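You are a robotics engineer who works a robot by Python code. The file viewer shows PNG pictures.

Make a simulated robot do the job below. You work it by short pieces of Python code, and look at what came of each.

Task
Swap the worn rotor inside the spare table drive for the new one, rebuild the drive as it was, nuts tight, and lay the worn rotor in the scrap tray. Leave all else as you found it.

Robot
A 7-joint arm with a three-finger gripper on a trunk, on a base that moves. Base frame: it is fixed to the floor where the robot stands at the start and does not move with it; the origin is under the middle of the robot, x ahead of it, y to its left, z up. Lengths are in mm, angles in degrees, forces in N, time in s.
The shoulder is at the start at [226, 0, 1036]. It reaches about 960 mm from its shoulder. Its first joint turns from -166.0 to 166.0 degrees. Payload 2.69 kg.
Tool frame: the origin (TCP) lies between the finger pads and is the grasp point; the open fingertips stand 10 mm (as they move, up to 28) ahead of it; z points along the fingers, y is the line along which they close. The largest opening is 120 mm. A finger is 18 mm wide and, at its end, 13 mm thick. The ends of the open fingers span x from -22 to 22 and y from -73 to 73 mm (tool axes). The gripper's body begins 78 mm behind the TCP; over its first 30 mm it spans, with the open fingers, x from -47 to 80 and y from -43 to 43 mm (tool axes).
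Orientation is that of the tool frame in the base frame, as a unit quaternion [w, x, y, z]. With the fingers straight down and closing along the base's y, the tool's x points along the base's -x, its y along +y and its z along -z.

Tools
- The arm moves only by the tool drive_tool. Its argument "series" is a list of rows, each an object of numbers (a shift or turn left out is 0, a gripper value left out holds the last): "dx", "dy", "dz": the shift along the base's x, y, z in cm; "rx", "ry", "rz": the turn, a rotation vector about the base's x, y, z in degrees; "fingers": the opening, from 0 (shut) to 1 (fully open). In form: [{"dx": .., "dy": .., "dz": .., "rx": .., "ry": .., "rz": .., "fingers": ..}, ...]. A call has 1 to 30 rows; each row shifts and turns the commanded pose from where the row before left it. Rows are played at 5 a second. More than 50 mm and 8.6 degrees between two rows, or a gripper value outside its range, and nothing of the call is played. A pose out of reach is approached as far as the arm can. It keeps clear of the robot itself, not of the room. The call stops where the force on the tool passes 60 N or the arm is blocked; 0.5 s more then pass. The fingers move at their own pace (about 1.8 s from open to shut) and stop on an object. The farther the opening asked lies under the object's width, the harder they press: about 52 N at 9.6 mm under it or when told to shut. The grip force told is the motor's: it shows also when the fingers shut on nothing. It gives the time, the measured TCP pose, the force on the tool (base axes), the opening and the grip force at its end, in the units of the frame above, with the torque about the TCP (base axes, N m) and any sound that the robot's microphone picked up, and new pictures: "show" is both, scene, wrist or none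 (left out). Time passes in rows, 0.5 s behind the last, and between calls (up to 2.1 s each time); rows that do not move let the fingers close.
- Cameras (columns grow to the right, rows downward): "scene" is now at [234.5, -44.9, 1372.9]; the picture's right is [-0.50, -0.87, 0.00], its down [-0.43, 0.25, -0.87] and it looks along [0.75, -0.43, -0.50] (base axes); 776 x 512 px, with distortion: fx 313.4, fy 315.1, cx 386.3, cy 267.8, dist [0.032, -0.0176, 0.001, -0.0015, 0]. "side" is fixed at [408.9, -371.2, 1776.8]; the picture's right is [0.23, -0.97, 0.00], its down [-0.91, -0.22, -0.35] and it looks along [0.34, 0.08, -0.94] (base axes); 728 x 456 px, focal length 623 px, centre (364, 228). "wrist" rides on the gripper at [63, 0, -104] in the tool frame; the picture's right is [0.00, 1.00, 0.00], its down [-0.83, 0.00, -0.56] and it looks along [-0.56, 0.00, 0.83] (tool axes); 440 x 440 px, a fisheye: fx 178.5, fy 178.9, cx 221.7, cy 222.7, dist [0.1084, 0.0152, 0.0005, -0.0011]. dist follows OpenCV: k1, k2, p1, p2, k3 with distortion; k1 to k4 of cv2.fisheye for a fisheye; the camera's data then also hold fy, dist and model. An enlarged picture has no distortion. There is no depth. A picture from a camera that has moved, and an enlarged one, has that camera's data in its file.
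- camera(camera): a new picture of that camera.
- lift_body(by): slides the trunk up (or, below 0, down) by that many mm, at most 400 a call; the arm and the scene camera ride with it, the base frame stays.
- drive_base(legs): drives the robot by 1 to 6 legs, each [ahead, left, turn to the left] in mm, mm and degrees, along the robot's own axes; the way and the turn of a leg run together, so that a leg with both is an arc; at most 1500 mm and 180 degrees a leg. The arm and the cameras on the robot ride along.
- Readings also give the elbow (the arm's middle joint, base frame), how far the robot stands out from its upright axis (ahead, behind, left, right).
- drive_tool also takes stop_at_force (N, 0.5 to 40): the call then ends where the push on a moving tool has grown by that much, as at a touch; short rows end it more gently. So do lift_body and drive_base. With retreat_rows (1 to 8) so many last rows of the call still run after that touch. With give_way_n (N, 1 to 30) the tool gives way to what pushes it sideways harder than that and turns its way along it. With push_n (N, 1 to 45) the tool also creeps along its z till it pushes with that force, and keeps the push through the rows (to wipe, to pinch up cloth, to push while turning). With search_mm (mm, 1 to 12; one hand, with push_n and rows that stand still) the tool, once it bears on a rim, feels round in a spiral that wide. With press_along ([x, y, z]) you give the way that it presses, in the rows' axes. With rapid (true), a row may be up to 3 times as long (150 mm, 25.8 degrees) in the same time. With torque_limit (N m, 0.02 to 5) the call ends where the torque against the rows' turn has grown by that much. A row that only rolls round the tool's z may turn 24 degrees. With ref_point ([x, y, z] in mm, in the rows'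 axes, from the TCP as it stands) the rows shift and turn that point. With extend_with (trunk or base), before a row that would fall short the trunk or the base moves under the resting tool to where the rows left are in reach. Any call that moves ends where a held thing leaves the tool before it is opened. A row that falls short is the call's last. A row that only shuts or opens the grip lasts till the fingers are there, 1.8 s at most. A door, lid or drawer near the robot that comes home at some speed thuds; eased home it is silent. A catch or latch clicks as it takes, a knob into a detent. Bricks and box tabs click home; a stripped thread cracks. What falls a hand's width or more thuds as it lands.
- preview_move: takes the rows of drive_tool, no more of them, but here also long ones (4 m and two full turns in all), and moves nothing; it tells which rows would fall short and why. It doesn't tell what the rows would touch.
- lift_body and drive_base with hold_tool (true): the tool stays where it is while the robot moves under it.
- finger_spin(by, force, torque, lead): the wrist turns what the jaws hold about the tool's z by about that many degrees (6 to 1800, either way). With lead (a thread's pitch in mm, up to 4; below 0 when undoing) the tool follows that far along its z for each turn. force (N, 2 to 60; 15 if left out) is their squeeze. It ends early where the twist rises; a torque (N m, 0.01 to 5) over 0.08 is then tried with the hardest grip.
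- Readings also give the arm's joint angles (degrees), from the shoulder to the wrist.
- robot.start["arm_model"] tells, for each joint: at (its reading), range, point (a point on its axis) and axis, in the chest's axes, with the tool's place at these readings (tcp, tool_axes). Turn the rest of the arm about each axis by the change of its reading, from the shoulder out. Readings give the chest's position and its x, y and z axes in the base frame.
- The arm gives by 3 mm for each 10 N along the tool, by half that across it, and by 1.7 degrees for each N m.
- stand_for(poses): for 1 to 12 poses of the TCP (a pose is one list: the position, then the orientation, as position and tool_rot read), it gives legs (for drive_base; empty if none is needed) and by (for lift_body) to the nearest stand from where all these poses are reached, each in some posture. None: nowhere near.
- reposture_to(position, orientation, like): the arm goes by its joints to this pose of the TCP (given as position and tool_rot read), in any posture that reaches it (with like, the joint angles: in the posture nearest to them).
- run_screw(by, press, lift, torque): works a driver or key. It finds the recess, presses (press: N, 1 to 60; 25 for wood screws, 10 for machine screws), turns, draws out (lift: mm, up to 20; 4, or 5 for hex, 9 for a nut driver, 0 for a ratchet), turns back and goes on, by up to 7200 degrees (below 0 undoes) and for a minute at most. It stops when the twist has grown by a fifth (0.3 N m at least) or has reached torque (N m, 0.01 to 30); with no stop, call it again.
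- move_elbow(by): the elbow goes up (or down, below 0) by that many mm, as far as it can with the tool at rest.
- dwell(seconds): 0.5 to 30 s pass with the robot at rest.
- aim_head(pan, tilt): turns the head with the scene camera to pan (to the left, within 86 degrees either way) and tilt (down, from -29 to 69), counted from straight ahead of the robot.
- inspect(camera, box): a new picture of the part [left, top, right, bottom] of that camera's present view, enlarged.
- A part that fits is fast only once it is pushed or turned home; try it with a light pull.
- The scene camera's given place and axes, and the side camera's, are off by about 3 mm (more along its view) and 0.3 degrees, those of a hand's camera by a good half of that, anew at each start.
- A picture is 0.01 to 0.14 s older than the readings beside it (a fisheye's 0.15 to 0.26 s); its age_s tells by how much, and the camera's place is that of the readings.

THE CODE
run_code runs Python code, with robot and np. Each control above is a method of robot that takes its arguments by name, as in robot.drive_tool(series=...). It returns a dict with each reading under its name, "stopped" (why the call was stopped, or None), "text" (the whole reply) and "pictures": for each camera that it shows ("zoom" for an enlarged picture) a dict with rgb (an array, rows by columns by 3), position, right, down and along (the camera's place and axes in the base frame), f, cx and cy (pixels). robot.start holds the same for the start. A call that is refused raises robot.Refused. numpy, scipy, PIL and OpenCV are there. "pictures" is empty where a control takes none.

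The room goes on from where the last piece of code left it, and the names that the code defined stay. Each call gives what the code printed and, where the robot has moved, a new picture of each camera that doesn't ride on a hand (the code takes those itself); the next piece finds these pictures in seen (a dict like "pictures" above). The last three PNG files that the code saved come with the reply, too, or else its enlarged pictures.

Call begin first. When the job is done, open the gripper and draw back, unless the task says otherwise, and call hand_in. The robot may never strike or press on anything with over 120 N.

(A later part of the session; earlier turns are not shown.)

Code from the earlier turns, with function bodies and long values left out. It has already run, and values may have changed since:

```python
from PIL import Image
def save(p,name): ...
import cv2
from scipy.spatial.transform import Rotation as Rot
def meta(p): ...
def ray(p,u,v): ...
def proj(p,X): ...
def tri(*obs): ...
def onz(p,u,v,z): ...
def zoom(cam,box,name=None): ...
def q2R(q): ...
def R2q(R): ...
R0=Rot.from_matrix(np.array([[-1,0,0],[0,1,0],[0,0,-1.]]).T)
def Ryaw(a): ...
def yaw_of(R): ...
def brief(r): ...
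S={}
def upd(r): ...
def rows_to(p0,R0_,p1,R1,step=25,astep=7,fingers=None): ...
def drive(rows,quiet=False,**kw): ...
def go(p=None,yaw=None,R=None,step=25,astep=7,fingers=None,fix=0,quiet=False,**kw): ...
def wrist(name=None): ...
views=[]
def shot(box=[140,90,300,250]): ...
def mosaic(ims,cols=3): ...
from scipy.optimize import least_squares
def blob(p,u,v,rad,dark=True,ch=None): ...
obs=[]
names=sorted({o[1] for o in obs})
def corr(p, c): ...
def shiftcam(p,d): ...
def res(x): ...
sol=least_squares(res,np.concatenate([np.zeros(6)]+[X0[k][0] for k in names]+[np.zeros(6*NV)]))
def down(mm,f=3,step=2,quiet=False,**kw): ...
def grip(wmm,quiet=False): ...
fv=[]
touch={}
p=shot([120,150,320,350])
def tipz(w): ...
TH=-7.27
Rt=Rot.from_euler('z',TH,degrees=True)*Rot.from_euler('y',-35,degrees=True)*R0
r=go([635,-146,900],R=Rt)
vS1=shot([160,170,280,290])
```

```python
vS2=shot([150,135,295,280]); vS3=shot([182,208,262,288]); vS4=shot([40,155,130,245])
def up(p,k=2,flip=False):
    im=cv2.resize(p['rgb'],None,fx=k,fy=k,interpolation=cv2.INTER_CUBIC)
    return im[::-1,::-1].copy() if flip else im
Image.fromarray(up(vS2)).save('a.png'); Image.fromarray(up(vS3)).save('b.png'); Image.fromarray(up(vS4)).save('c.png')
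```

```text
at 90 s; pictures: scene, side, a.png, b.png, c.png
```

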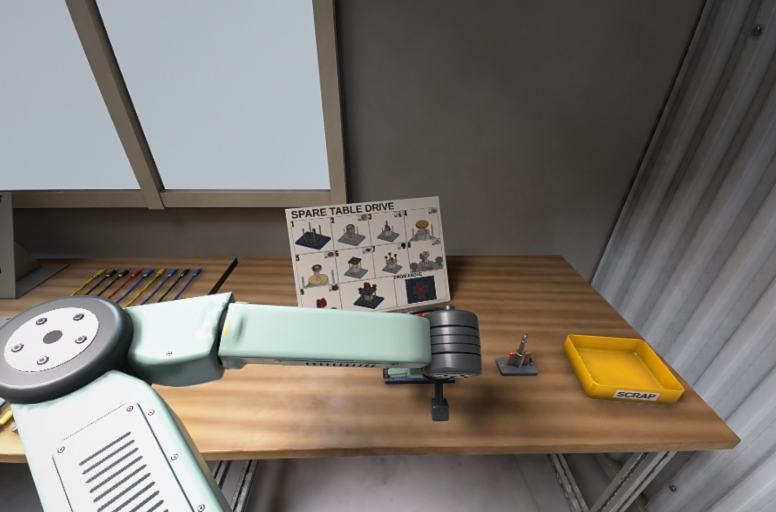

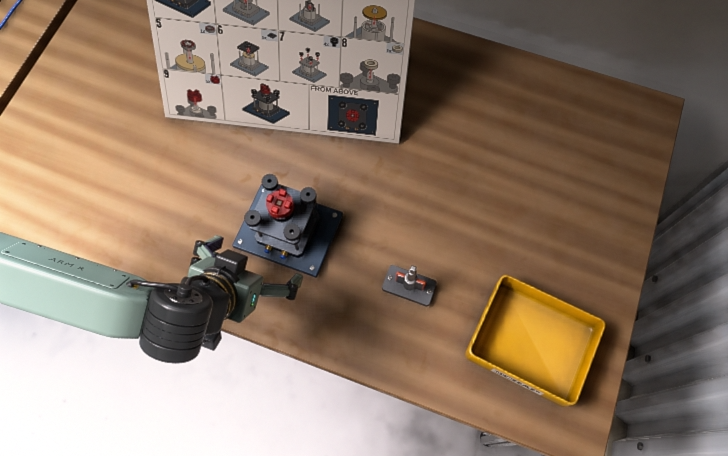

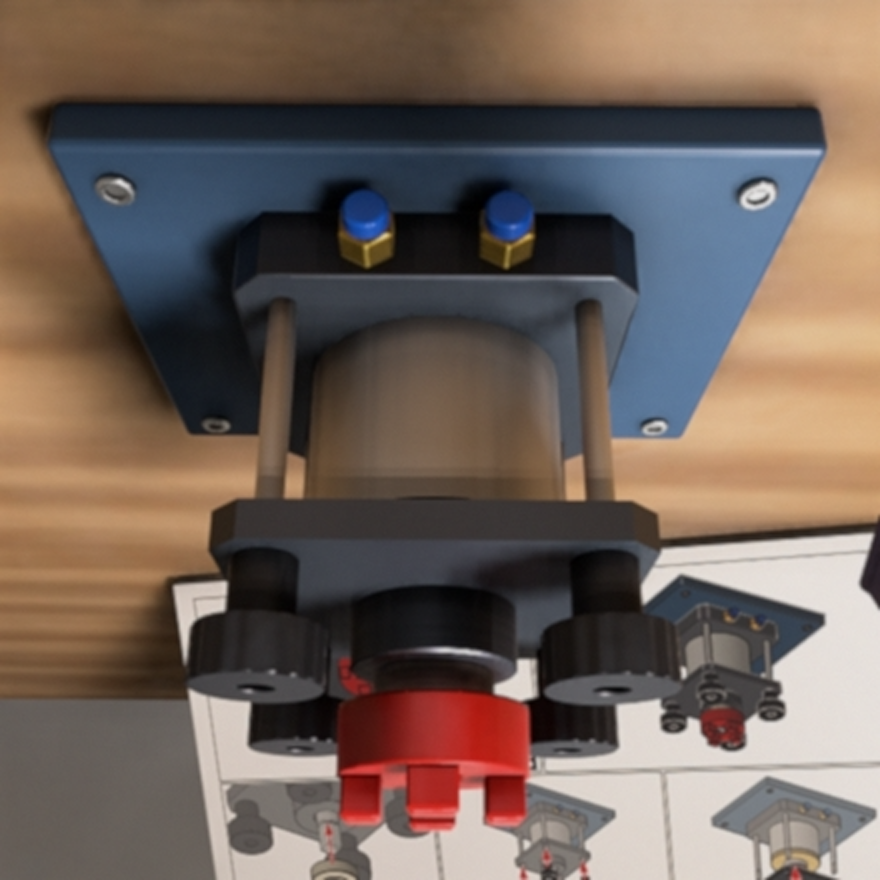

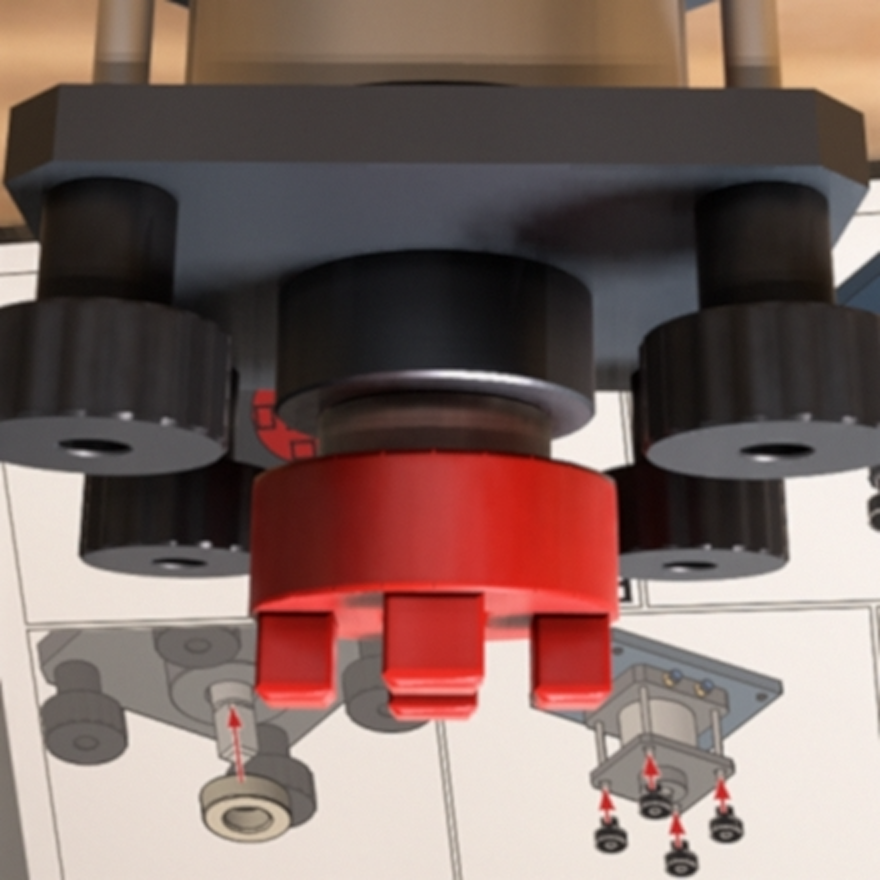

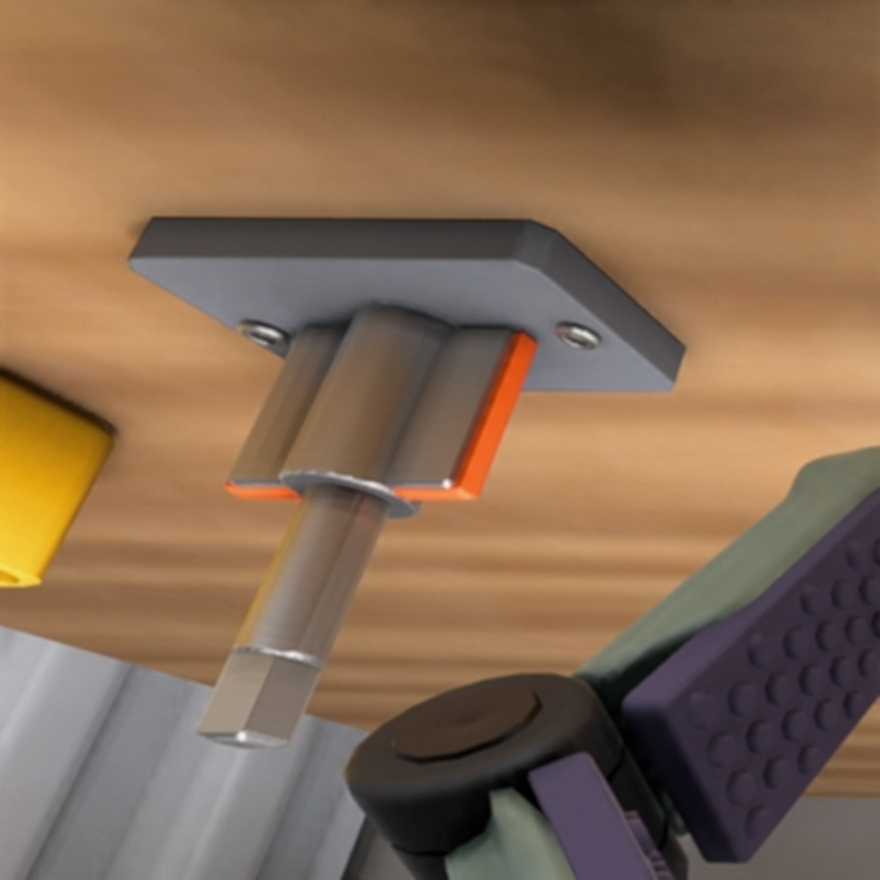

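```python
views.append(vS2); i=len(views)-1
for k,(U,V) in dict(sFR=(115,190),sFL=(757,194),sBR=(215,426),sBL=(654,428),nFR=(255,688.5),nFL=(612,691),nBR=(301,749)).items():
    obs.append((i,k,(U-.5)/2,(V-.5)/2))
NV=len(views)
sol=least_squares(res,np.concatenate([sol.x,np.zeros(6)]))
CC=sol.x[:6]; print(CC); P=dict(zip(names,sol.x[6:30].reshape(-1,3))); D=sol.x[30:].reshape(-1,6)
cov=np.linalg.inv(sol.jac.T@sol.jac); print(np.sqrt(np.diag(cov))[:12])
for k in names: print(k,P[k])
rr=sol.fun[:2*len(obs)].reshape(-1,2)*0.3; print('rms',np.sqrt((rr**2).mean()), D[-1])
N=np.array([P[k] for k in ['nFR','nFL','nBL','nBR']]); print(N.mean(0),[np.linalg.norm(N[i]-N[i-1]) for i in range(4)])
Sx=np.array([P[k] for k in ['sFR','sFL','sBL','sBR']]); print(Sx.mean(0),[np.linalg.norm(Sx[i]-Sx[i-1]) for i in range(4)])
C=(N.mean(0)[:2]+Sx.mean(0)[:2])/2
ex=np.array([np.cos(np.radians(TH)),np.sin(np.radians(TH)),0]); ey=np.array([-ex[1],ex[0],0]); ez=np.array([0,0,1.])
def W(a,b,z): return np.array([C[0],C[1],0])+a*ex+b*ey+z*ez
def L(X): d=np.array(X)-[C[0],C[1],0]; return np.array([d@ex,d@ey,d[2]])
def onplane(p,u,v,a):
    o,d=ray(p,u,v); t=(a-L(o)[0])/(d@ex); return L(o+t*d)
v3=shiftcam(corr(vS3,CC),D[-1]); v2=shiftcam(corr(vS2,CC),D[-1])
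f=lambda U,V,a,v=v3: onplane(v,(U-.5)/2,(V-.5)/2,a)
print('coupling sides',f(251,600,0),f(619,605,0))
print('coupling front bottom, top, lug top',f(435,451,-20),f(435,586,-20),f(435,680,-19))
print('spacer sides',f(319,430,0),f(551,435,0),'front bottom',f(435,392,-12.5))
print('boss sides',f(277,400,0),f(594,405,0),'front bottom/top',f(435,250,-17),f(435,372,-17))
print('plate front',f(58,85,-40),f(56,160,-40),f(815,90,-40),f(820,166,-40),f(5,182,-35),f(869,186,-35))
print('nut shank',f(697,250,-32),f(831,250,-32),'bottom',f(765,181,-38),'head bottom',f(775,303,-44),'top',f(790,424,-44), f(643,450,-32))
print('sleeve',f(188,60,0),f(688,60,0),'stud',f(723,60,-32),f(779,60,-32))
print('base plate',f(435,105,-57.5,v2),f(435,145,-57.5,v2),'block',f(435,213,-40,v2),f(435,275,-40,v2),'sleeve bottom',f(435,316,-28,v2))
```

```text
[ 0.61  2.36  1.68  0.14 -0.    0.12]
[0.19 0.58 0.98 0.04 0.06 0.08 0.17 0.17 0.85 0.16 0.18 0.85]
nBL [ 767.5  -131.04  910.79]
nBR [ 759.47 -194.69  910.42]
nFL [ 703.94 -122.87  910.69]
nFR [ 695.82 -186.48  910.52]
sBL [ 788.57 -101.12  814.04]
sBR [ 772.36 -228.8   813.7 ]
sFL [690.99 -88.57 813.55]
sFR [ 674.59 -216.12  813.49]
rms 0.18621407421331798 [ 0.14  0.22 -0.34  0.07  0.04 -0.08]
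[ 731.68 -158.77  910.61] [np.float64(64.18594634914724), np.float64(64.12517987236139), np.float64(64.0832656908055), np.float64(64.15667796311115)]
[ 731.63 -158.65  813.7 ] [np.float64(98.58954064395276), np.float64(128.59889620666902), np.float64(98.38143795782001), np.float64(128.70107703991204)]
coupling sides [ -0.   -19.86 919.85] [  0.    19.99 920.23]
coupling front bottom, top, lug top [-20.    -0.03 907.98] [-20.     0.02 921.41] [-19.     0.05 930.24]
spacer sides [  0.   -12.99 901.08] [ -0.    12.98 901.54] front bottom [-12.5   -0.04 899.92]
boss sides [  0.   -17.81 897.66] [ -0.    17.89 898.09] front bottom/top [-17.    -0.1  885.57] [-17.    -0.05 898.96]
plate front [-40.   -36.76 876.71] [-40.   -36.34 884.53] [-40.    36.68 876.89] [-40.    36.59 884.82] [-35.   -42.22 884.89] [-35.    42.35 884.93]
nut shank [-32.    25.63 890.59] [-32.    38.81 890.53] bottom [-38.    31.62 885.6 ] head bottom [-44.    30.67 899.75] top [-44.    31.29 910.91] [-32.    19.58 910.54]
sleeve [  0.   -30.01 855.63] [  0.    30.45 855.34] stud [-32.    29.27 870.05] [-32.    35.   870.02]
base plate [-57.5   -0.27 799.1 ] [-57.5   -0.24 809.22] block [-40.    -0.17 810.93] [-40.    -0.12 826.6 ] sleeve bottom [-28.    -0.07 828.28]
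at 90 s; pictures: none, as the robot has not moved
```

```python
S['cp']=S['p'].copy(); S['cR']=S['R']
def resync(): S['cp']=S['p'].copy(); S['cR']=S['R']
def drive(rows,quiet=False,learn=0.0,**kw):
    r=None
    for i in range(0,len(rows),30):
        part=rows[i:i+30]
        r=upd(robot.drive_tool(series=part,**kw))
        if r['stopped'] or any(k in kw for k in ('push_n','give_way_n')):
            resync()
            if r['stopped']: break
        else:
            for row in part:
                S['cp']=S['cp']+10*np.array([row.get('dx',0),row.get('dy',0),row.get('dz',0)])
                S['cR']=Rot.from_rotvec([row.get('rx',0),row.get('ry',0),row.get('rz',0)],degrees=True)*S['cR']
    if learn and not r['stopped']:
        S['cp']=S['cp']+learn*(S['p']-S['cp'])
        S['cR']=Rot.from_rotvec(learn*(S['R']*S['cR'].inv()).as_rotvec())*S['cR']
    if not quiet or r['stopped']: brief(r)
    return r
def brief(r):
    R=q2R(r['tool_rot']); z=R.as_matrix()[:,2]
    known={'stopped','text','time','position','tool_rot','contact_force','wrist_torque','grip_width','grasp_force','joint angles','elbow','trunk travel left (down, up)','robot x, y, heading','stands out','chest position','chest axes','head pan, tilt','pictures','mean force',"joints allow a turn about the tool's z of"}
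    extra={k:v for k,v in r.items() if k not in known}
    print('t=%.0f'%r['time'],'p',np.array(r['position']),'yaw %.1f'%yaw_of(R),'tilt',np.degrees(z[:2]),'F',np.array(r.get('mean force',r['contact_force'])),'T',np.array(r['wrist_torque']),'w',r['grip_width'],'gf',r['grasp_force'],('STOP:'+str(r['stopped'])[:90]) if r['stopped'] else '', extra if extra else '')
def go(p=None,yaw=None,R=None,step=25,astep=7,fingers=None,quiet=False,learn=0.25,settle=1,**kw):
    p=S['cp'].copy() if p is None else np.array(p,float)
    if R is None: R=S['cR'] if yaw is None else Ryaw(yaw)
    rows=rows_to(S['cp'],S['cR'],p,R,step,astep,fingers)+[dict(dx=0.)]*settle
    return drive(rows,quiet=quiet,learn=learn,**kw)
def rel(dx=0,dy=0,dz=0,rz=0,step=10,learn=0,**kw):
    return go(S['cp']+[dx,dy,dz],R=Rot.from_euler('z',rz,degrees=True)*S['cR'],step=step,learn=learn,**kw)
def force(t=1.0,quiet=True):
    r=upd(robot.dwell(seconds=t))
    if not quiet: brief(r)
    return np.array(r['mean force'])
def shot(box=[140,90,300,250],name=None,k=2):
    r=upd(robot.dwell(seconds=0.5))
    p=zoom('wrist',box); p['tp']=S['p'].copy(); p['tR']=S['R']; p['cp']=S['cp'].copy(); p['w']=r['grip_width']
    p=corr(p,CC)
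    if name: Image.fromarray(up(p,k)).save(name)
    return p
go([640,-146,990],yaw=TH)
go(W(0,0,990),yaw=TH,fingers=56/120)
go(W(0,0,965),yaw=TH,step=10)
p=shot([150,110,290,250],'a.png')
print(proj(p,[P[k] for k in names])*2+.5)
```

```text
t=91 p [ 639.6 -146.1  990.4] yaw -7.3 tilt [0. 0.] F [0.3 0.7 0.9] T [ 0.03 -0.02  0.02] w 119.8 gf 0.1  
t=93 p [ 731.4 -157.1  989.8] yaw -7.3 tilt [-0.12 -0.11] F [-0.6 -0.1 -0.1] T [ 0.02 -0.04 -0.04] w 55.9 gf 0.0  
t=94 p [ 732.2 -159.   965.4] yaw -7.3 tilt [0. 0.] F [-0.7  0.3 -0.2] T [-0.01 -0.03  0.02] w 55.9 gf 0.0  
[[621.92 650.64]
 [275.86 649.17]
 [664.25 276.96]
 [234.75 275.54]
 [682.98 530.36]
 [218.12 528.94]
 [741.67 113.75]
 [161.7  111.56]]
at 94 s; pictures: scene, side, a.png
```

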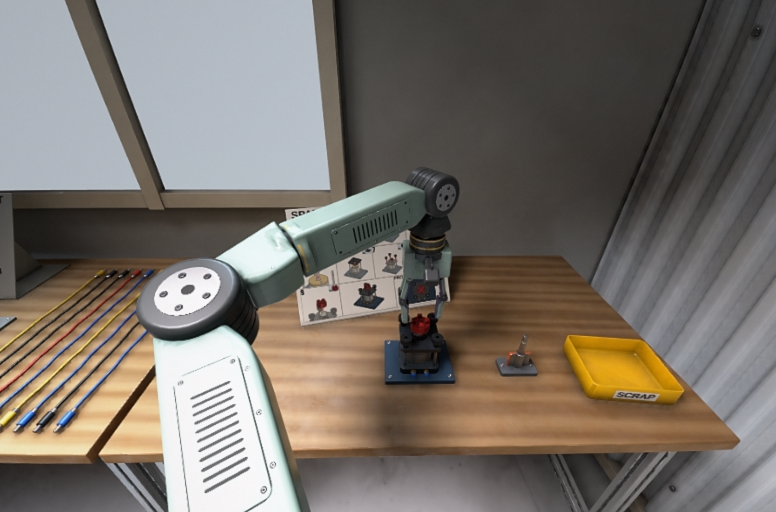

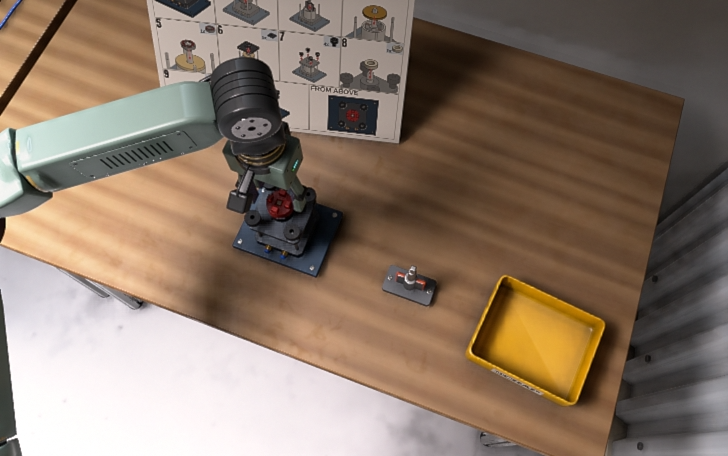

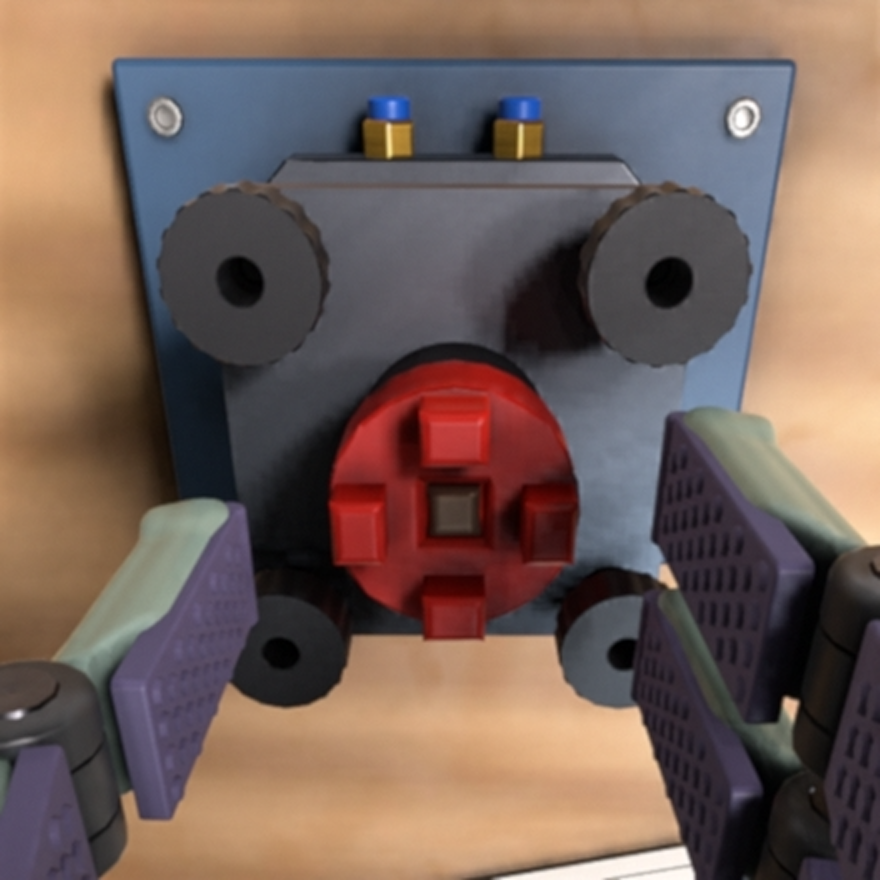

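```python
allv=[corr(v,CC) for v in views+fv]
cpos=np.array([v['tR'].inv().apply(v['position']-v['tp']) for v in allv])
cpos2=np.array([v['tR'].inv().apply(shiftcam(corr(v,CC),d)['position']-v['tp']) for v,d in zip(views,D)])
print(cpos.mean(0),cpos.std(0),cpos2.mean(0),cpos2.std(0))
Rs=Rot.concatenate([v['tR'].inv()*Rot.from_matrix(np.stack([v['right'],v['down'],v['along']],1)) for v in allv])
CR=Rs.mean(); print(CR.as_matrix(), np.degrees((Rs*CR.inv()).as_rotvec()).std(0))
CP=(cpos.mean(0)+cpos2.mean(0))/2
def intool(p):
    q=dict(p); q['position']=CP.copy(); q['right'],q['down'],q['along']=CR.as_matrix().T; return q
def atpose(p,tp,tR):
    q=dict(p); q['position']=np.array(tp)+tR.apply(CP); q['right'],q['down'],q['along']=(tR*CR).as_matrix().T; return q
def hit(p,U,V,axis,val,k=2):
    o,d=ray(p,(U-(k-1)/2)/k,(V-(k-1)/2)/k); return o+d*(val-o[axis])/d[axis]
t=intool(p)
for U,V in [(244,505),(257,618),(668,415),(655,538),(646,592),(635,703)]: print(hit(t,U,V,2,27.5))
def pnp(p,feats,k=2):
    # feats: list of (world point,U,V); solves TCP shift, with small turn prior
    def rs(x):
        q=atpose(p,p['tp']+x[:3],Rot.from_rotvec(x[3:],degrees=True)*p['tR'])
        return np.concatenate([(proj(q,X)[0]-((U-(k-1)/2)/k,(V-(k-1)/2)/k))/0.3 for X,U,V in feats]+[x[:3]/1.0,x[3:]/0.08])
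    s=least_squares(rs,np.zeros(6)); return p['tp']+s.x[:3],Rot.from_rotvec(s.x[3:],degrees=True)*p['tR'],np.sqrt((s.fun[:-6]**2).mean())*0.3
tp,tR,e=pnp(p,[(P['nFR'],240,281),(P['nFL'],669,281),(P['nBR'],281,653),(P['sFR'],165,116),(P['sFL'],743,117)])
print(tp,L(tp),e,p['tp'],p['cp'])
```

```text
[  60.23   -0.04 -104.22] [0.88 0.66 0.61] [  60.27    0.06 -104.11] [0.69 0.52 0.41]
[[ 0.   -0.83 -0.55]
 [ 1.    0.    0.  ]
 [-0.   -0.55  0.83]] [0.07 0.07 0.09]
[  8.18 -28.97  27.5 ]
[ -9.72 -29.06  27.5 ]
[20.95 29.09 27.5 ]
[ 3.34 29.42 27.5 ]
[-5.25 29.09 27.5 ]
[-24.85  29.53  27.5 ]
[ 732.37 -159.44  965.15] [  0.8   -0.63 965.15] 0.15302546687149035 [ 732.3 -158.7  965.6] [ 731.79 -158.78  965.1 ]
at 94 s; pictures: none, as the robot has not moved
```

```python
grip(48,quiet=True)
go(W(0,0,941),yaw=TH,step=3,stop_at_force=5,learn=0)
F0=force(quiet=False)
grip(41);grip(35)
F=force(quiet=False)
p=shot([165,150,275,260],'a.png')
```

```text
t=98 p [ 732.4 -159.7  940.5] yaw -7.3 tilt [0. 0.] F [-0.6  0.8  0.6] T [-0.02 -0.01  0.01] w 48.0 gf 0.1  
t=98 p [ 732.4 -159.7  940.6] yaw -7.3 tilt [-0.01 -0.11] F [-0.1  -0.17  0.09] T [0.02 0.   0.  ] w 48.0 gf 0.1  
t=100 p [ 732.4 -159.7  940.6] yaw -7.3 tilt [-0.01 -0.11] F [0.11 0.03 0.74] T [ 0.01  0.01 -0.01] w 40.9 gf 0.1  
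t=101 p [ 732.4 -159.6  940.6] yaw -7.3 tilt [0. 0.] F [0.   0.64 0.17] T [-0.02 -0.01  0.01] w 39.8 gf 18.8  
t=102 p [ 732.4 -159.6  940.6] yaw -7.3 tilt [0. 0.] F [0.   0.5  0.43] T [-0.01 -0.03  0.01] w 39.8 gf 18.6
at 102 s; pictures: scene, side, a.png
```

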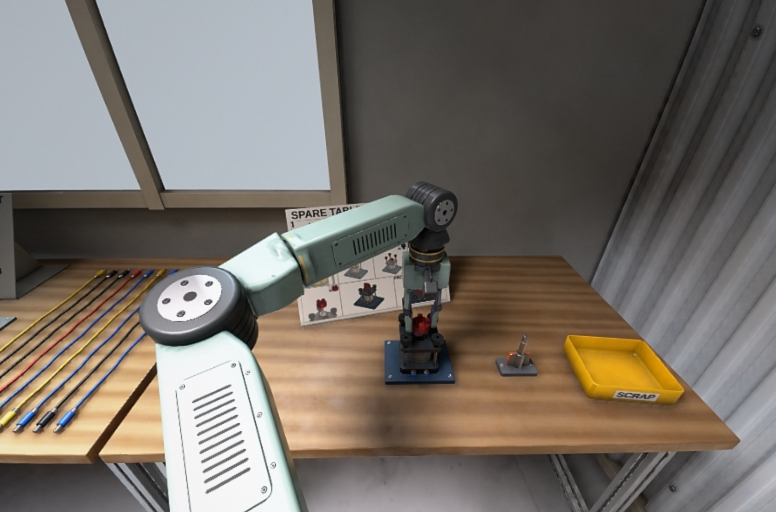

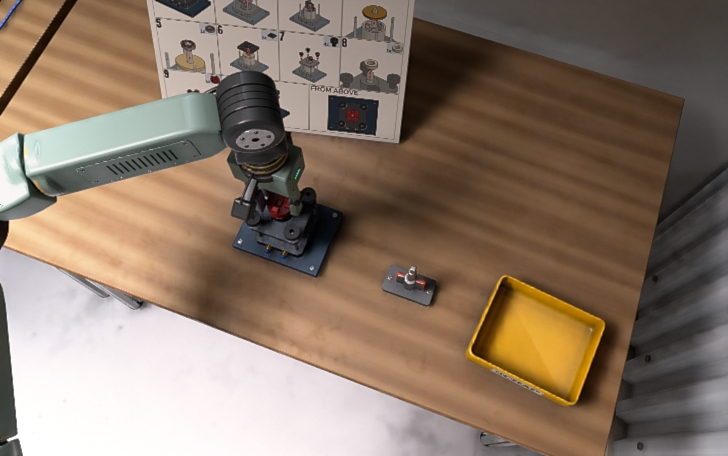

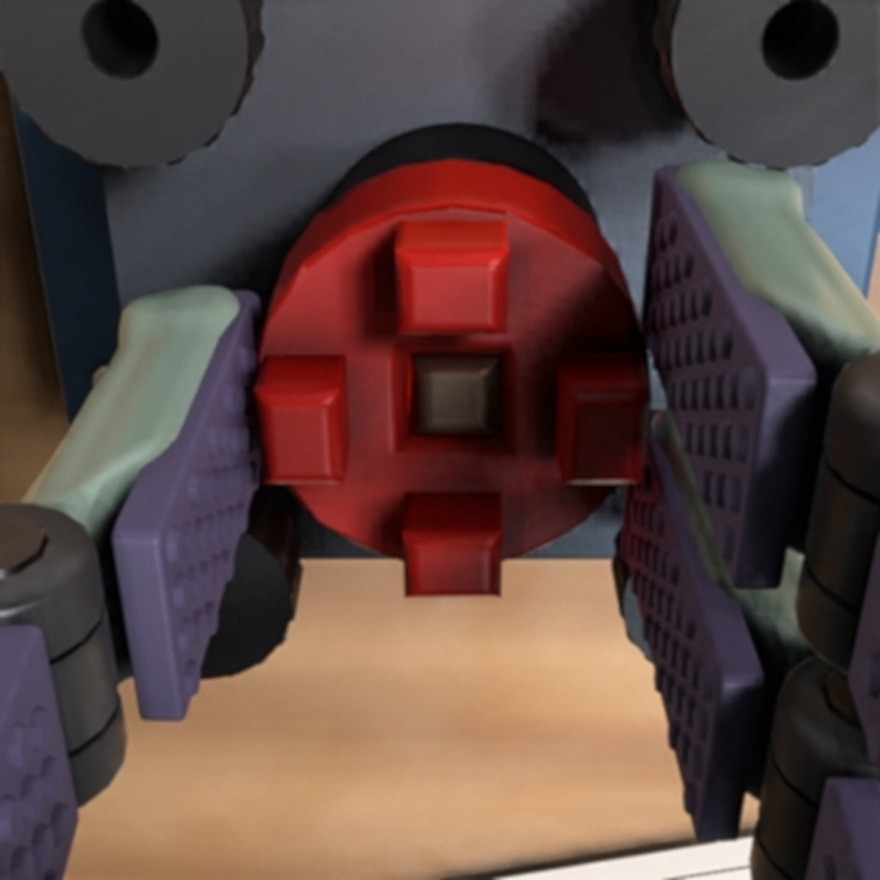

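```python
ref={'coupling_grip':p}
r=rel(dz=20,step=1.5,stop_at_force=10)
F=force(quiet=False)
p=shot([165,150,275,260],'a.png'); ref['coupling_lift']=p
zoom('scene',[385,295,455,365],'b.png')
```

```text
t=106 p [ 733.  -159.4  960.7] yaw -7.3 tilt [-0.01 -0.11] F [-0.8 -0.2 -0.8] T [-0.01 -0.02  0.01] w 39.8 gf 17.8  
t=107 p [ 733.  -159.4  960.4] yaw -7.3 tilt [-0.01 -0.11] F [-0.05  0.01 -0.65] T [-0.02  0.    0.  ] w 39.8 gf 18.2
at 107 s; pictures: scene, side, a.png, b.png
```

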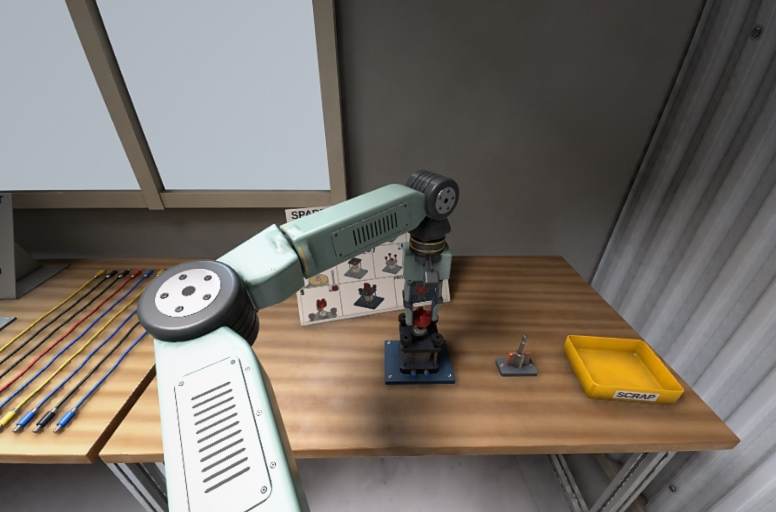

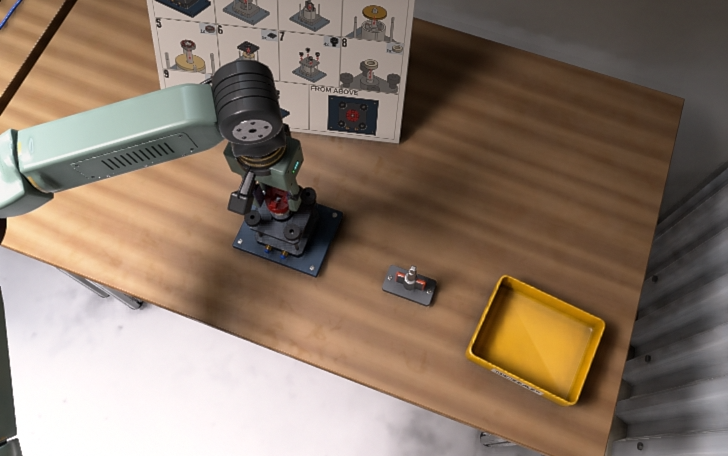

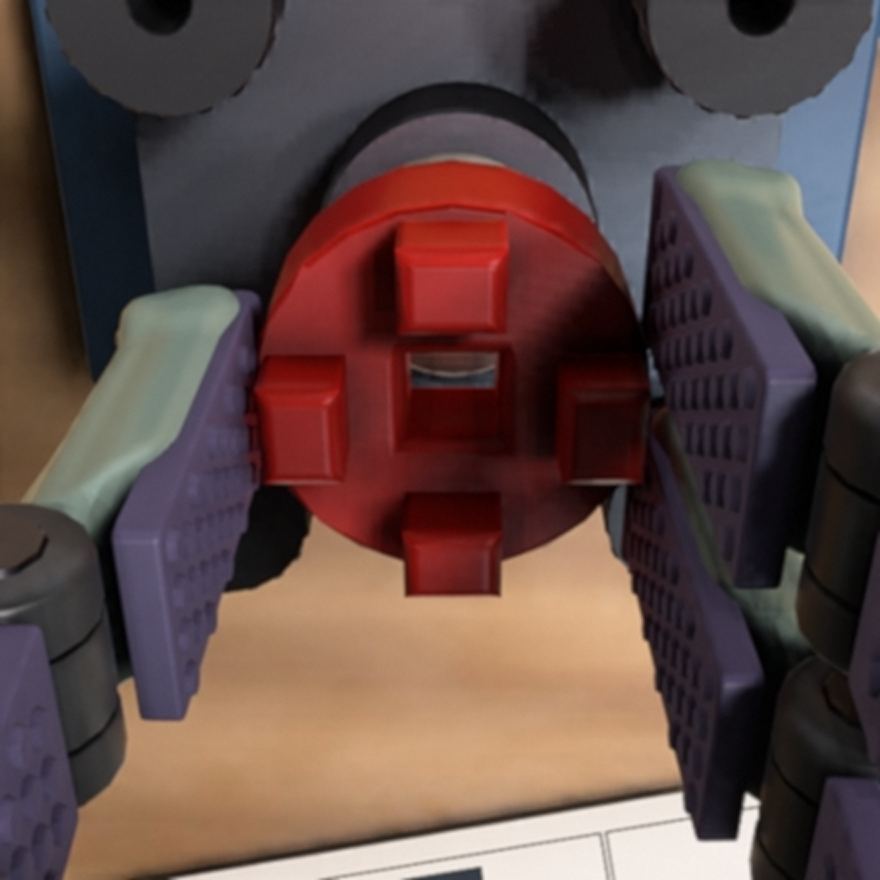

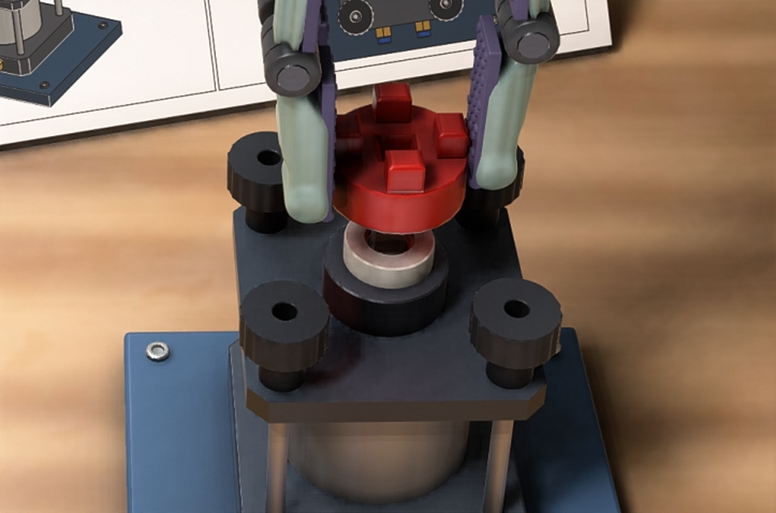

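```python
spots={}
def setdown(name,xy,off,wopen,yaw=TH,zsafe=985,pic='a.png'):
    # off: TCP height above the part's underside
    go([S['cp'][0],S['cp'][1],max(zsafe,S['cp'][2])],step=12,quiet=True)
    go([xy[0],xy[1],S['cp'][2]],yaw=yaw,step=20,quiet=True)
    go([xy[0],xy[1],800+off+25],step=20,quiet=True)
    go([xy[0],xy[1],800+off+5],step=6,quiet=True)
    r=down(10,f=2.5,step=0.6)
    if not r['stopped']: print('NO TOUCH'); return False
    force(0.6,quiet=False)
    spots[name]=dict(p=S['p'].copy(),xy=xy,yaw=yaw,w=r['grip_width'],held=shot([165,150,275,260]))
    grip(wopen)
    spots[name]['rel']=shot([165,150,275,260])
    rel(dz=35,step=6,quiet=True)
    spots[name]['after']=shot([165,125,275,235])
    Image.fromarray(mosaic([spots[name][k] for k in ('held','rel','after')])).save(pic)
    return True
setdown('coupling',(650,0),32.6,48)
```

```text
t=116 p [650.4  -0.1 834.5] yaw -7.2 tilt [0. 0.] F [-0.1  0.  -0.3] T [-0.02  0.01 -0.01] w 39.8 gf 18.5 STOP:stopped in row 9: the force on the tool changed by as much as was asked; the commanded pos {'stopped in row 9': "the force on the tool changed by as much as was asked; the commanded pose now lies on the row's line, as far along as the tool got"}
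t=116 p [650.4  -0.1 834.5] yaw -7.2 tilt [0. 0.] F [-0.74  0.02  0.11] T [ 0.    0.01 -0.01] w 39.8 gf 18.7  
t=118 p [650.4  -0.1 834.5] yaw -7.2 tilt [0. 0.] F [0.09 0.07 0.15] T [ 0.   -0.04 -0.01] w 47.7 gf 0.0
at 120 s; pictures: scene, side, a.png
```

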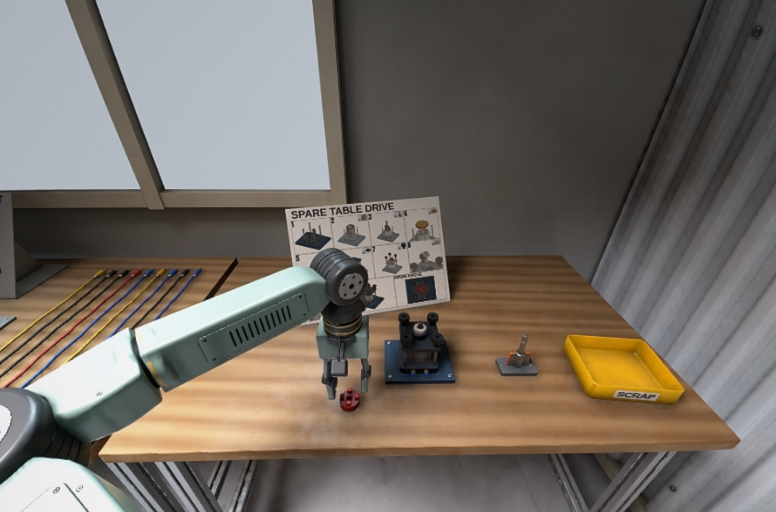

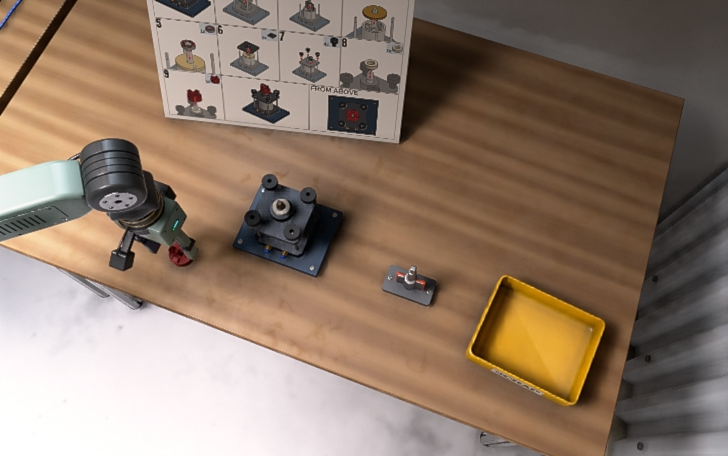

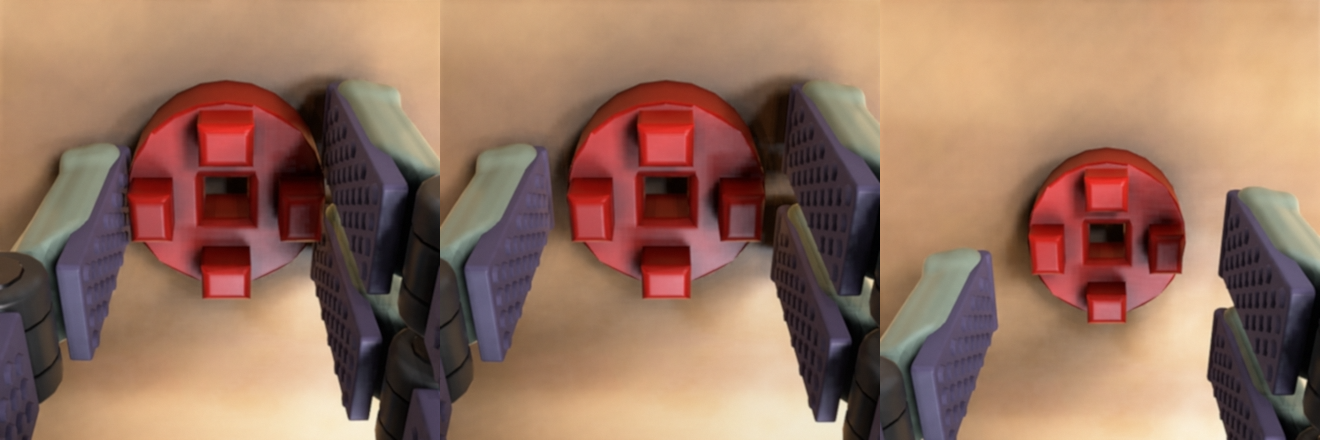

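```python
def brief(r):
    R=q2R(r['tool_rot']); z=R.as_matrix()[:,2]
    known={'stopped','text','time','position','tool_rot','contact_force','wrist_torque','grip_width','grasp_force','joint angles','elbow','trunk travel left (down, up)','robot x, y, heading','stands out','chest position','chest axes','head pan, tilt','pictures','mean force',"joints allow a turn about the tool's z of"}
    extra={k:v for k,v in r.items() if k not in known and not k.startswith('stopped')}
    print('t=%.0f'%r['time'],'p',np.array(r['position']),'yaw %.1f'%yaw_of(R),'tilt',np.degrees(z[:2]),'F',np.array(r.get('mean force',r['contact_force'])),'T',np.array(r['wrist_torque']),'w',r['grip_width'],'gf',r['grasp_force'],('STOP:'+str(r['stopped'])[:70]) if r['stopped'] else '', extra if extra else '')
def travel(p,yaw,zsafe=985,fingers=None):
    go([S['cp'][0],S['cp'][1],max(zsafe,S['cp'][2])],step=20,quiet=True,learn=0,settle=0)
    go([p[0],p[1],max(zsafe,p[2])],yaw=yaw,step=20,fingers=fingers,quiet=True)
    if p[2]<zsafe: go(p,step=10,quiet=True)
    brief(S['r'])
travel(W(0,0,955),TH+45,fingers=32/120)
p=shot([150,110,290,250],'a.png')
zoom('scene',[385,295,455,365],'b.png')
```

```text
t=125 p [ 730.8 -159.3  953.5] yaw 37.6 tilt [0.07 0.15] F [ 0.1  0.6 -0.2] T [0.   0.   0.01] w 31.8 gf 0.0
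at 126 s; pictures: scene, side, a.png, b.png
```

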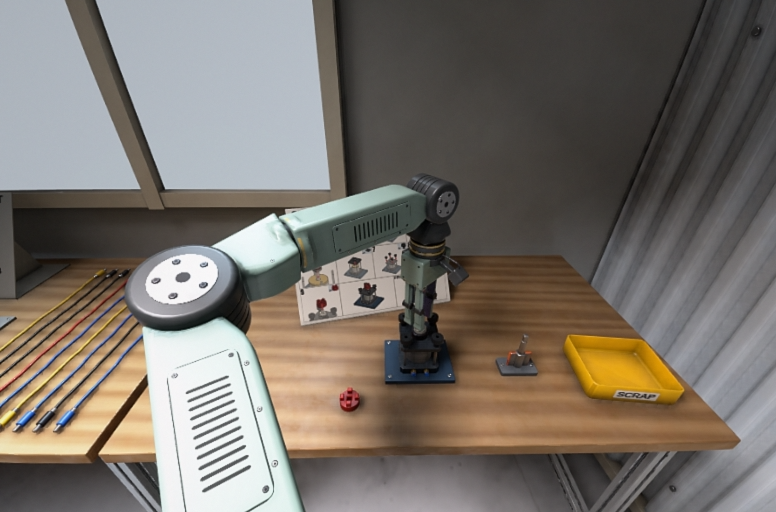

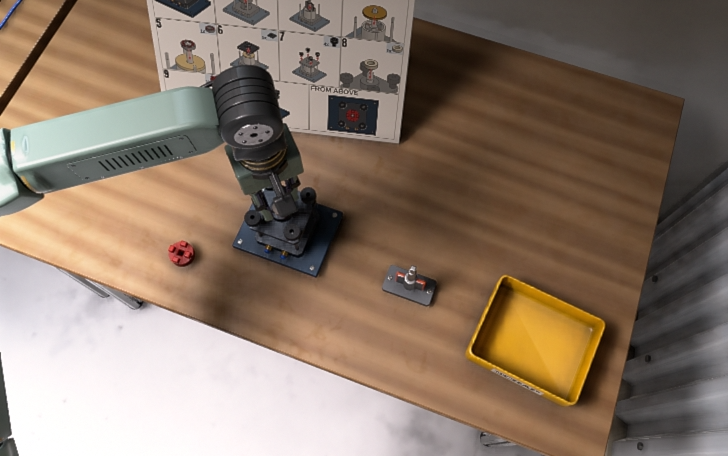

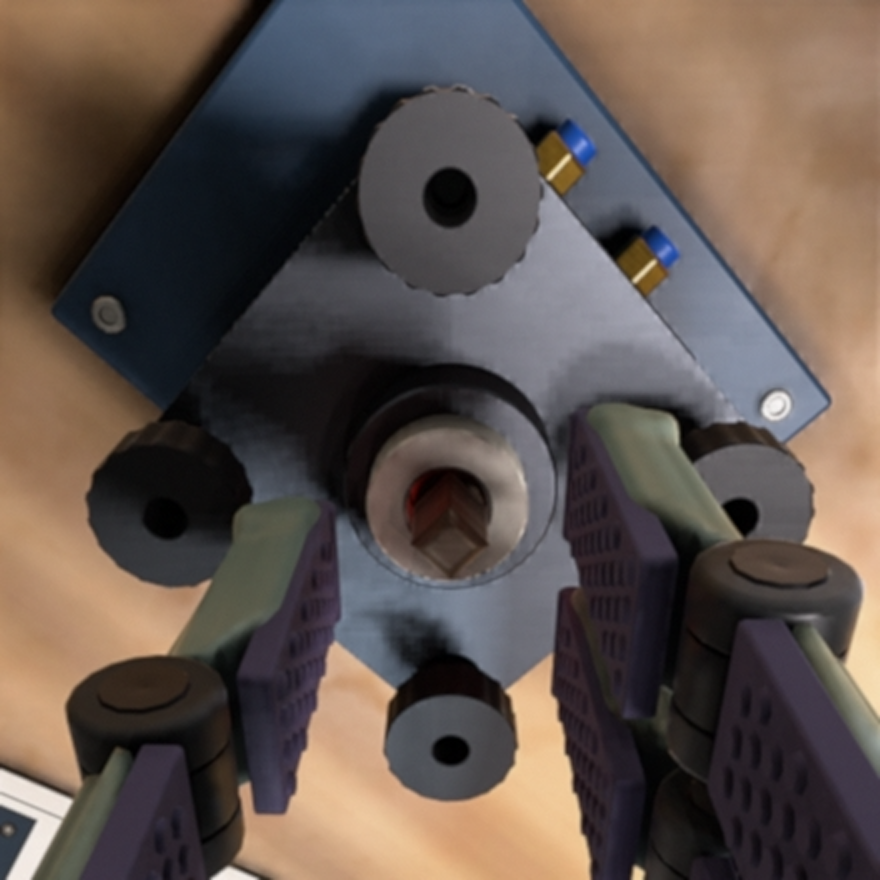

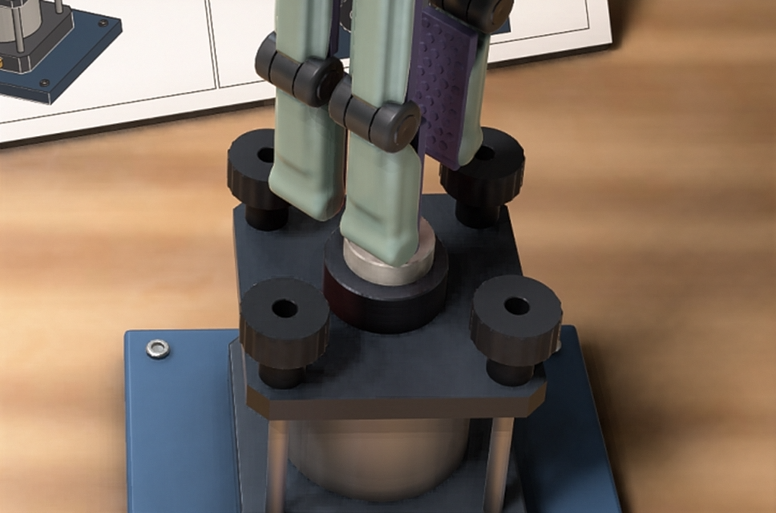

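```python
tp,tR,e=pnp(p,[(P['nFR'],450,197),(P['nBR'],165,517),(P['nBL'],450,750),(P['sBR'],108,314),(P['sFL'],776,405)])
print(tp,L(tp),e,p['tp'],p['cp'])
ref['spacer_above']=p
go(W(0,0,942),step=5,quiet=True,learn=0)
r=down(16,f=3,step=0.8)
zb=S['p'][2]; print('boss top',zb-28.4)
rel(dz=1.2)
p=shot([165,150,275,260],'a.png')
```

```text
[ 731.39 -158.98  954.13] [ -0.22  -0.3  954.13] 0.1658995311862891 [ 730.7 -159.4  953.7] [ 731.44 -158.86  954.63]
t=132 p [ 731.7 -158.4  926.3] yaw 37.5 tilt [ 0.25 -0.03] F [1.1 0.  0.2] T [0.   0.03 0.03] w 31.8 gf 0.1 STOP:stopped in row 20: the force on the tool changed by as much as was ask 
boss top 897.9
t=132 p [ 732.3 -158.6  927.1] yaw 37.4 tilt [0.22 0.07] F [ 0.5  0.6 -0.3] T [ 0.02 -0.03  0.  ] w 31.8 gf 0.1
at 133 s; pictures: scene, side, a.png
```

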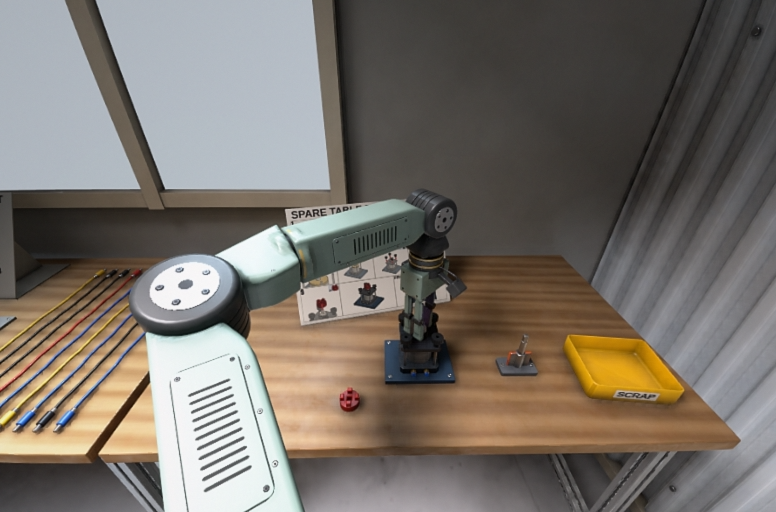

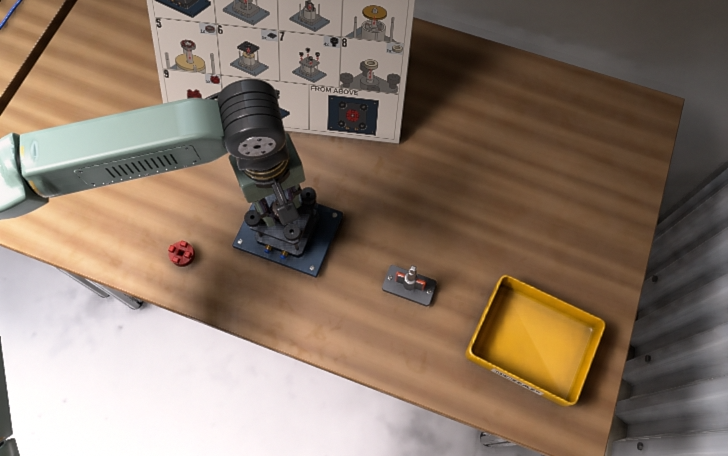

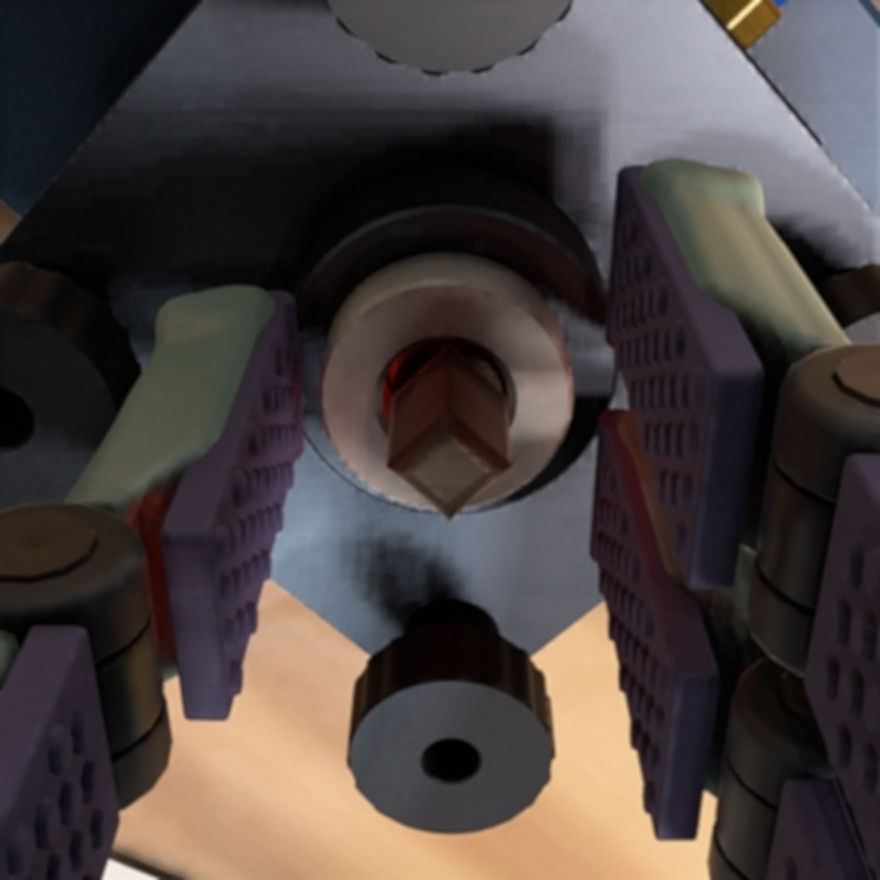

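```python
rel(dz=0.6,quiet=True)
grip(27);grip(21)
F=force(quiet=False)
p1=shot([165,150,275,260]); ref['spacer_grip']=p1
r=rel(dz=28,step=1.5,stop_at_force=8)
F=force(quiet=False)
p2=shot([165,150,275,260]); ref['spacer_lift']=p2
Image.fromarray(mosaic([up(p1),up(p2)],2)).save('a.png')
```

```text
t=134 p [ 731.6 -159.   929.2] yaw 37.4 tilt [0.22 0.07] F [-0.05  0.43 -0.08] T [ 0.01 -0.01  0.05] w 26.2 gf 0.1  
t=136 p [ 731.6 -159.1  929.2] yaw 37.4 tilt [0.22 0.07] F [-0.17  0.08 -0.19] T [ 0.01 -0.04 -0.05] w 25.2 gf 19.3  
t=136 p [ 731.6 -159.1  929.2] yaw 37.4 tilt [0.22 0.07] F [-0.04  0.08  0.02] T [-0.01  0.01  0.02] w 25.2 gf 20.0  
t=141 p [ 732.  -158.8  956.6] yaw 37.4 tilt [0.22 0.07] F [-0.5  0.5 -0.4] T [-0.02  0.    0.03] w 25.2 gf 19.9  
t=142 p [ 732.  -158.7  956.5] yaw 37.4 tilt [0.22 0.07] F [ 0.16  0.27 -0.17] T [-0.01 -0.02  0.  ] w 25.2 gf 20.0
at 143 s; pictures: scene, side, a.png
```

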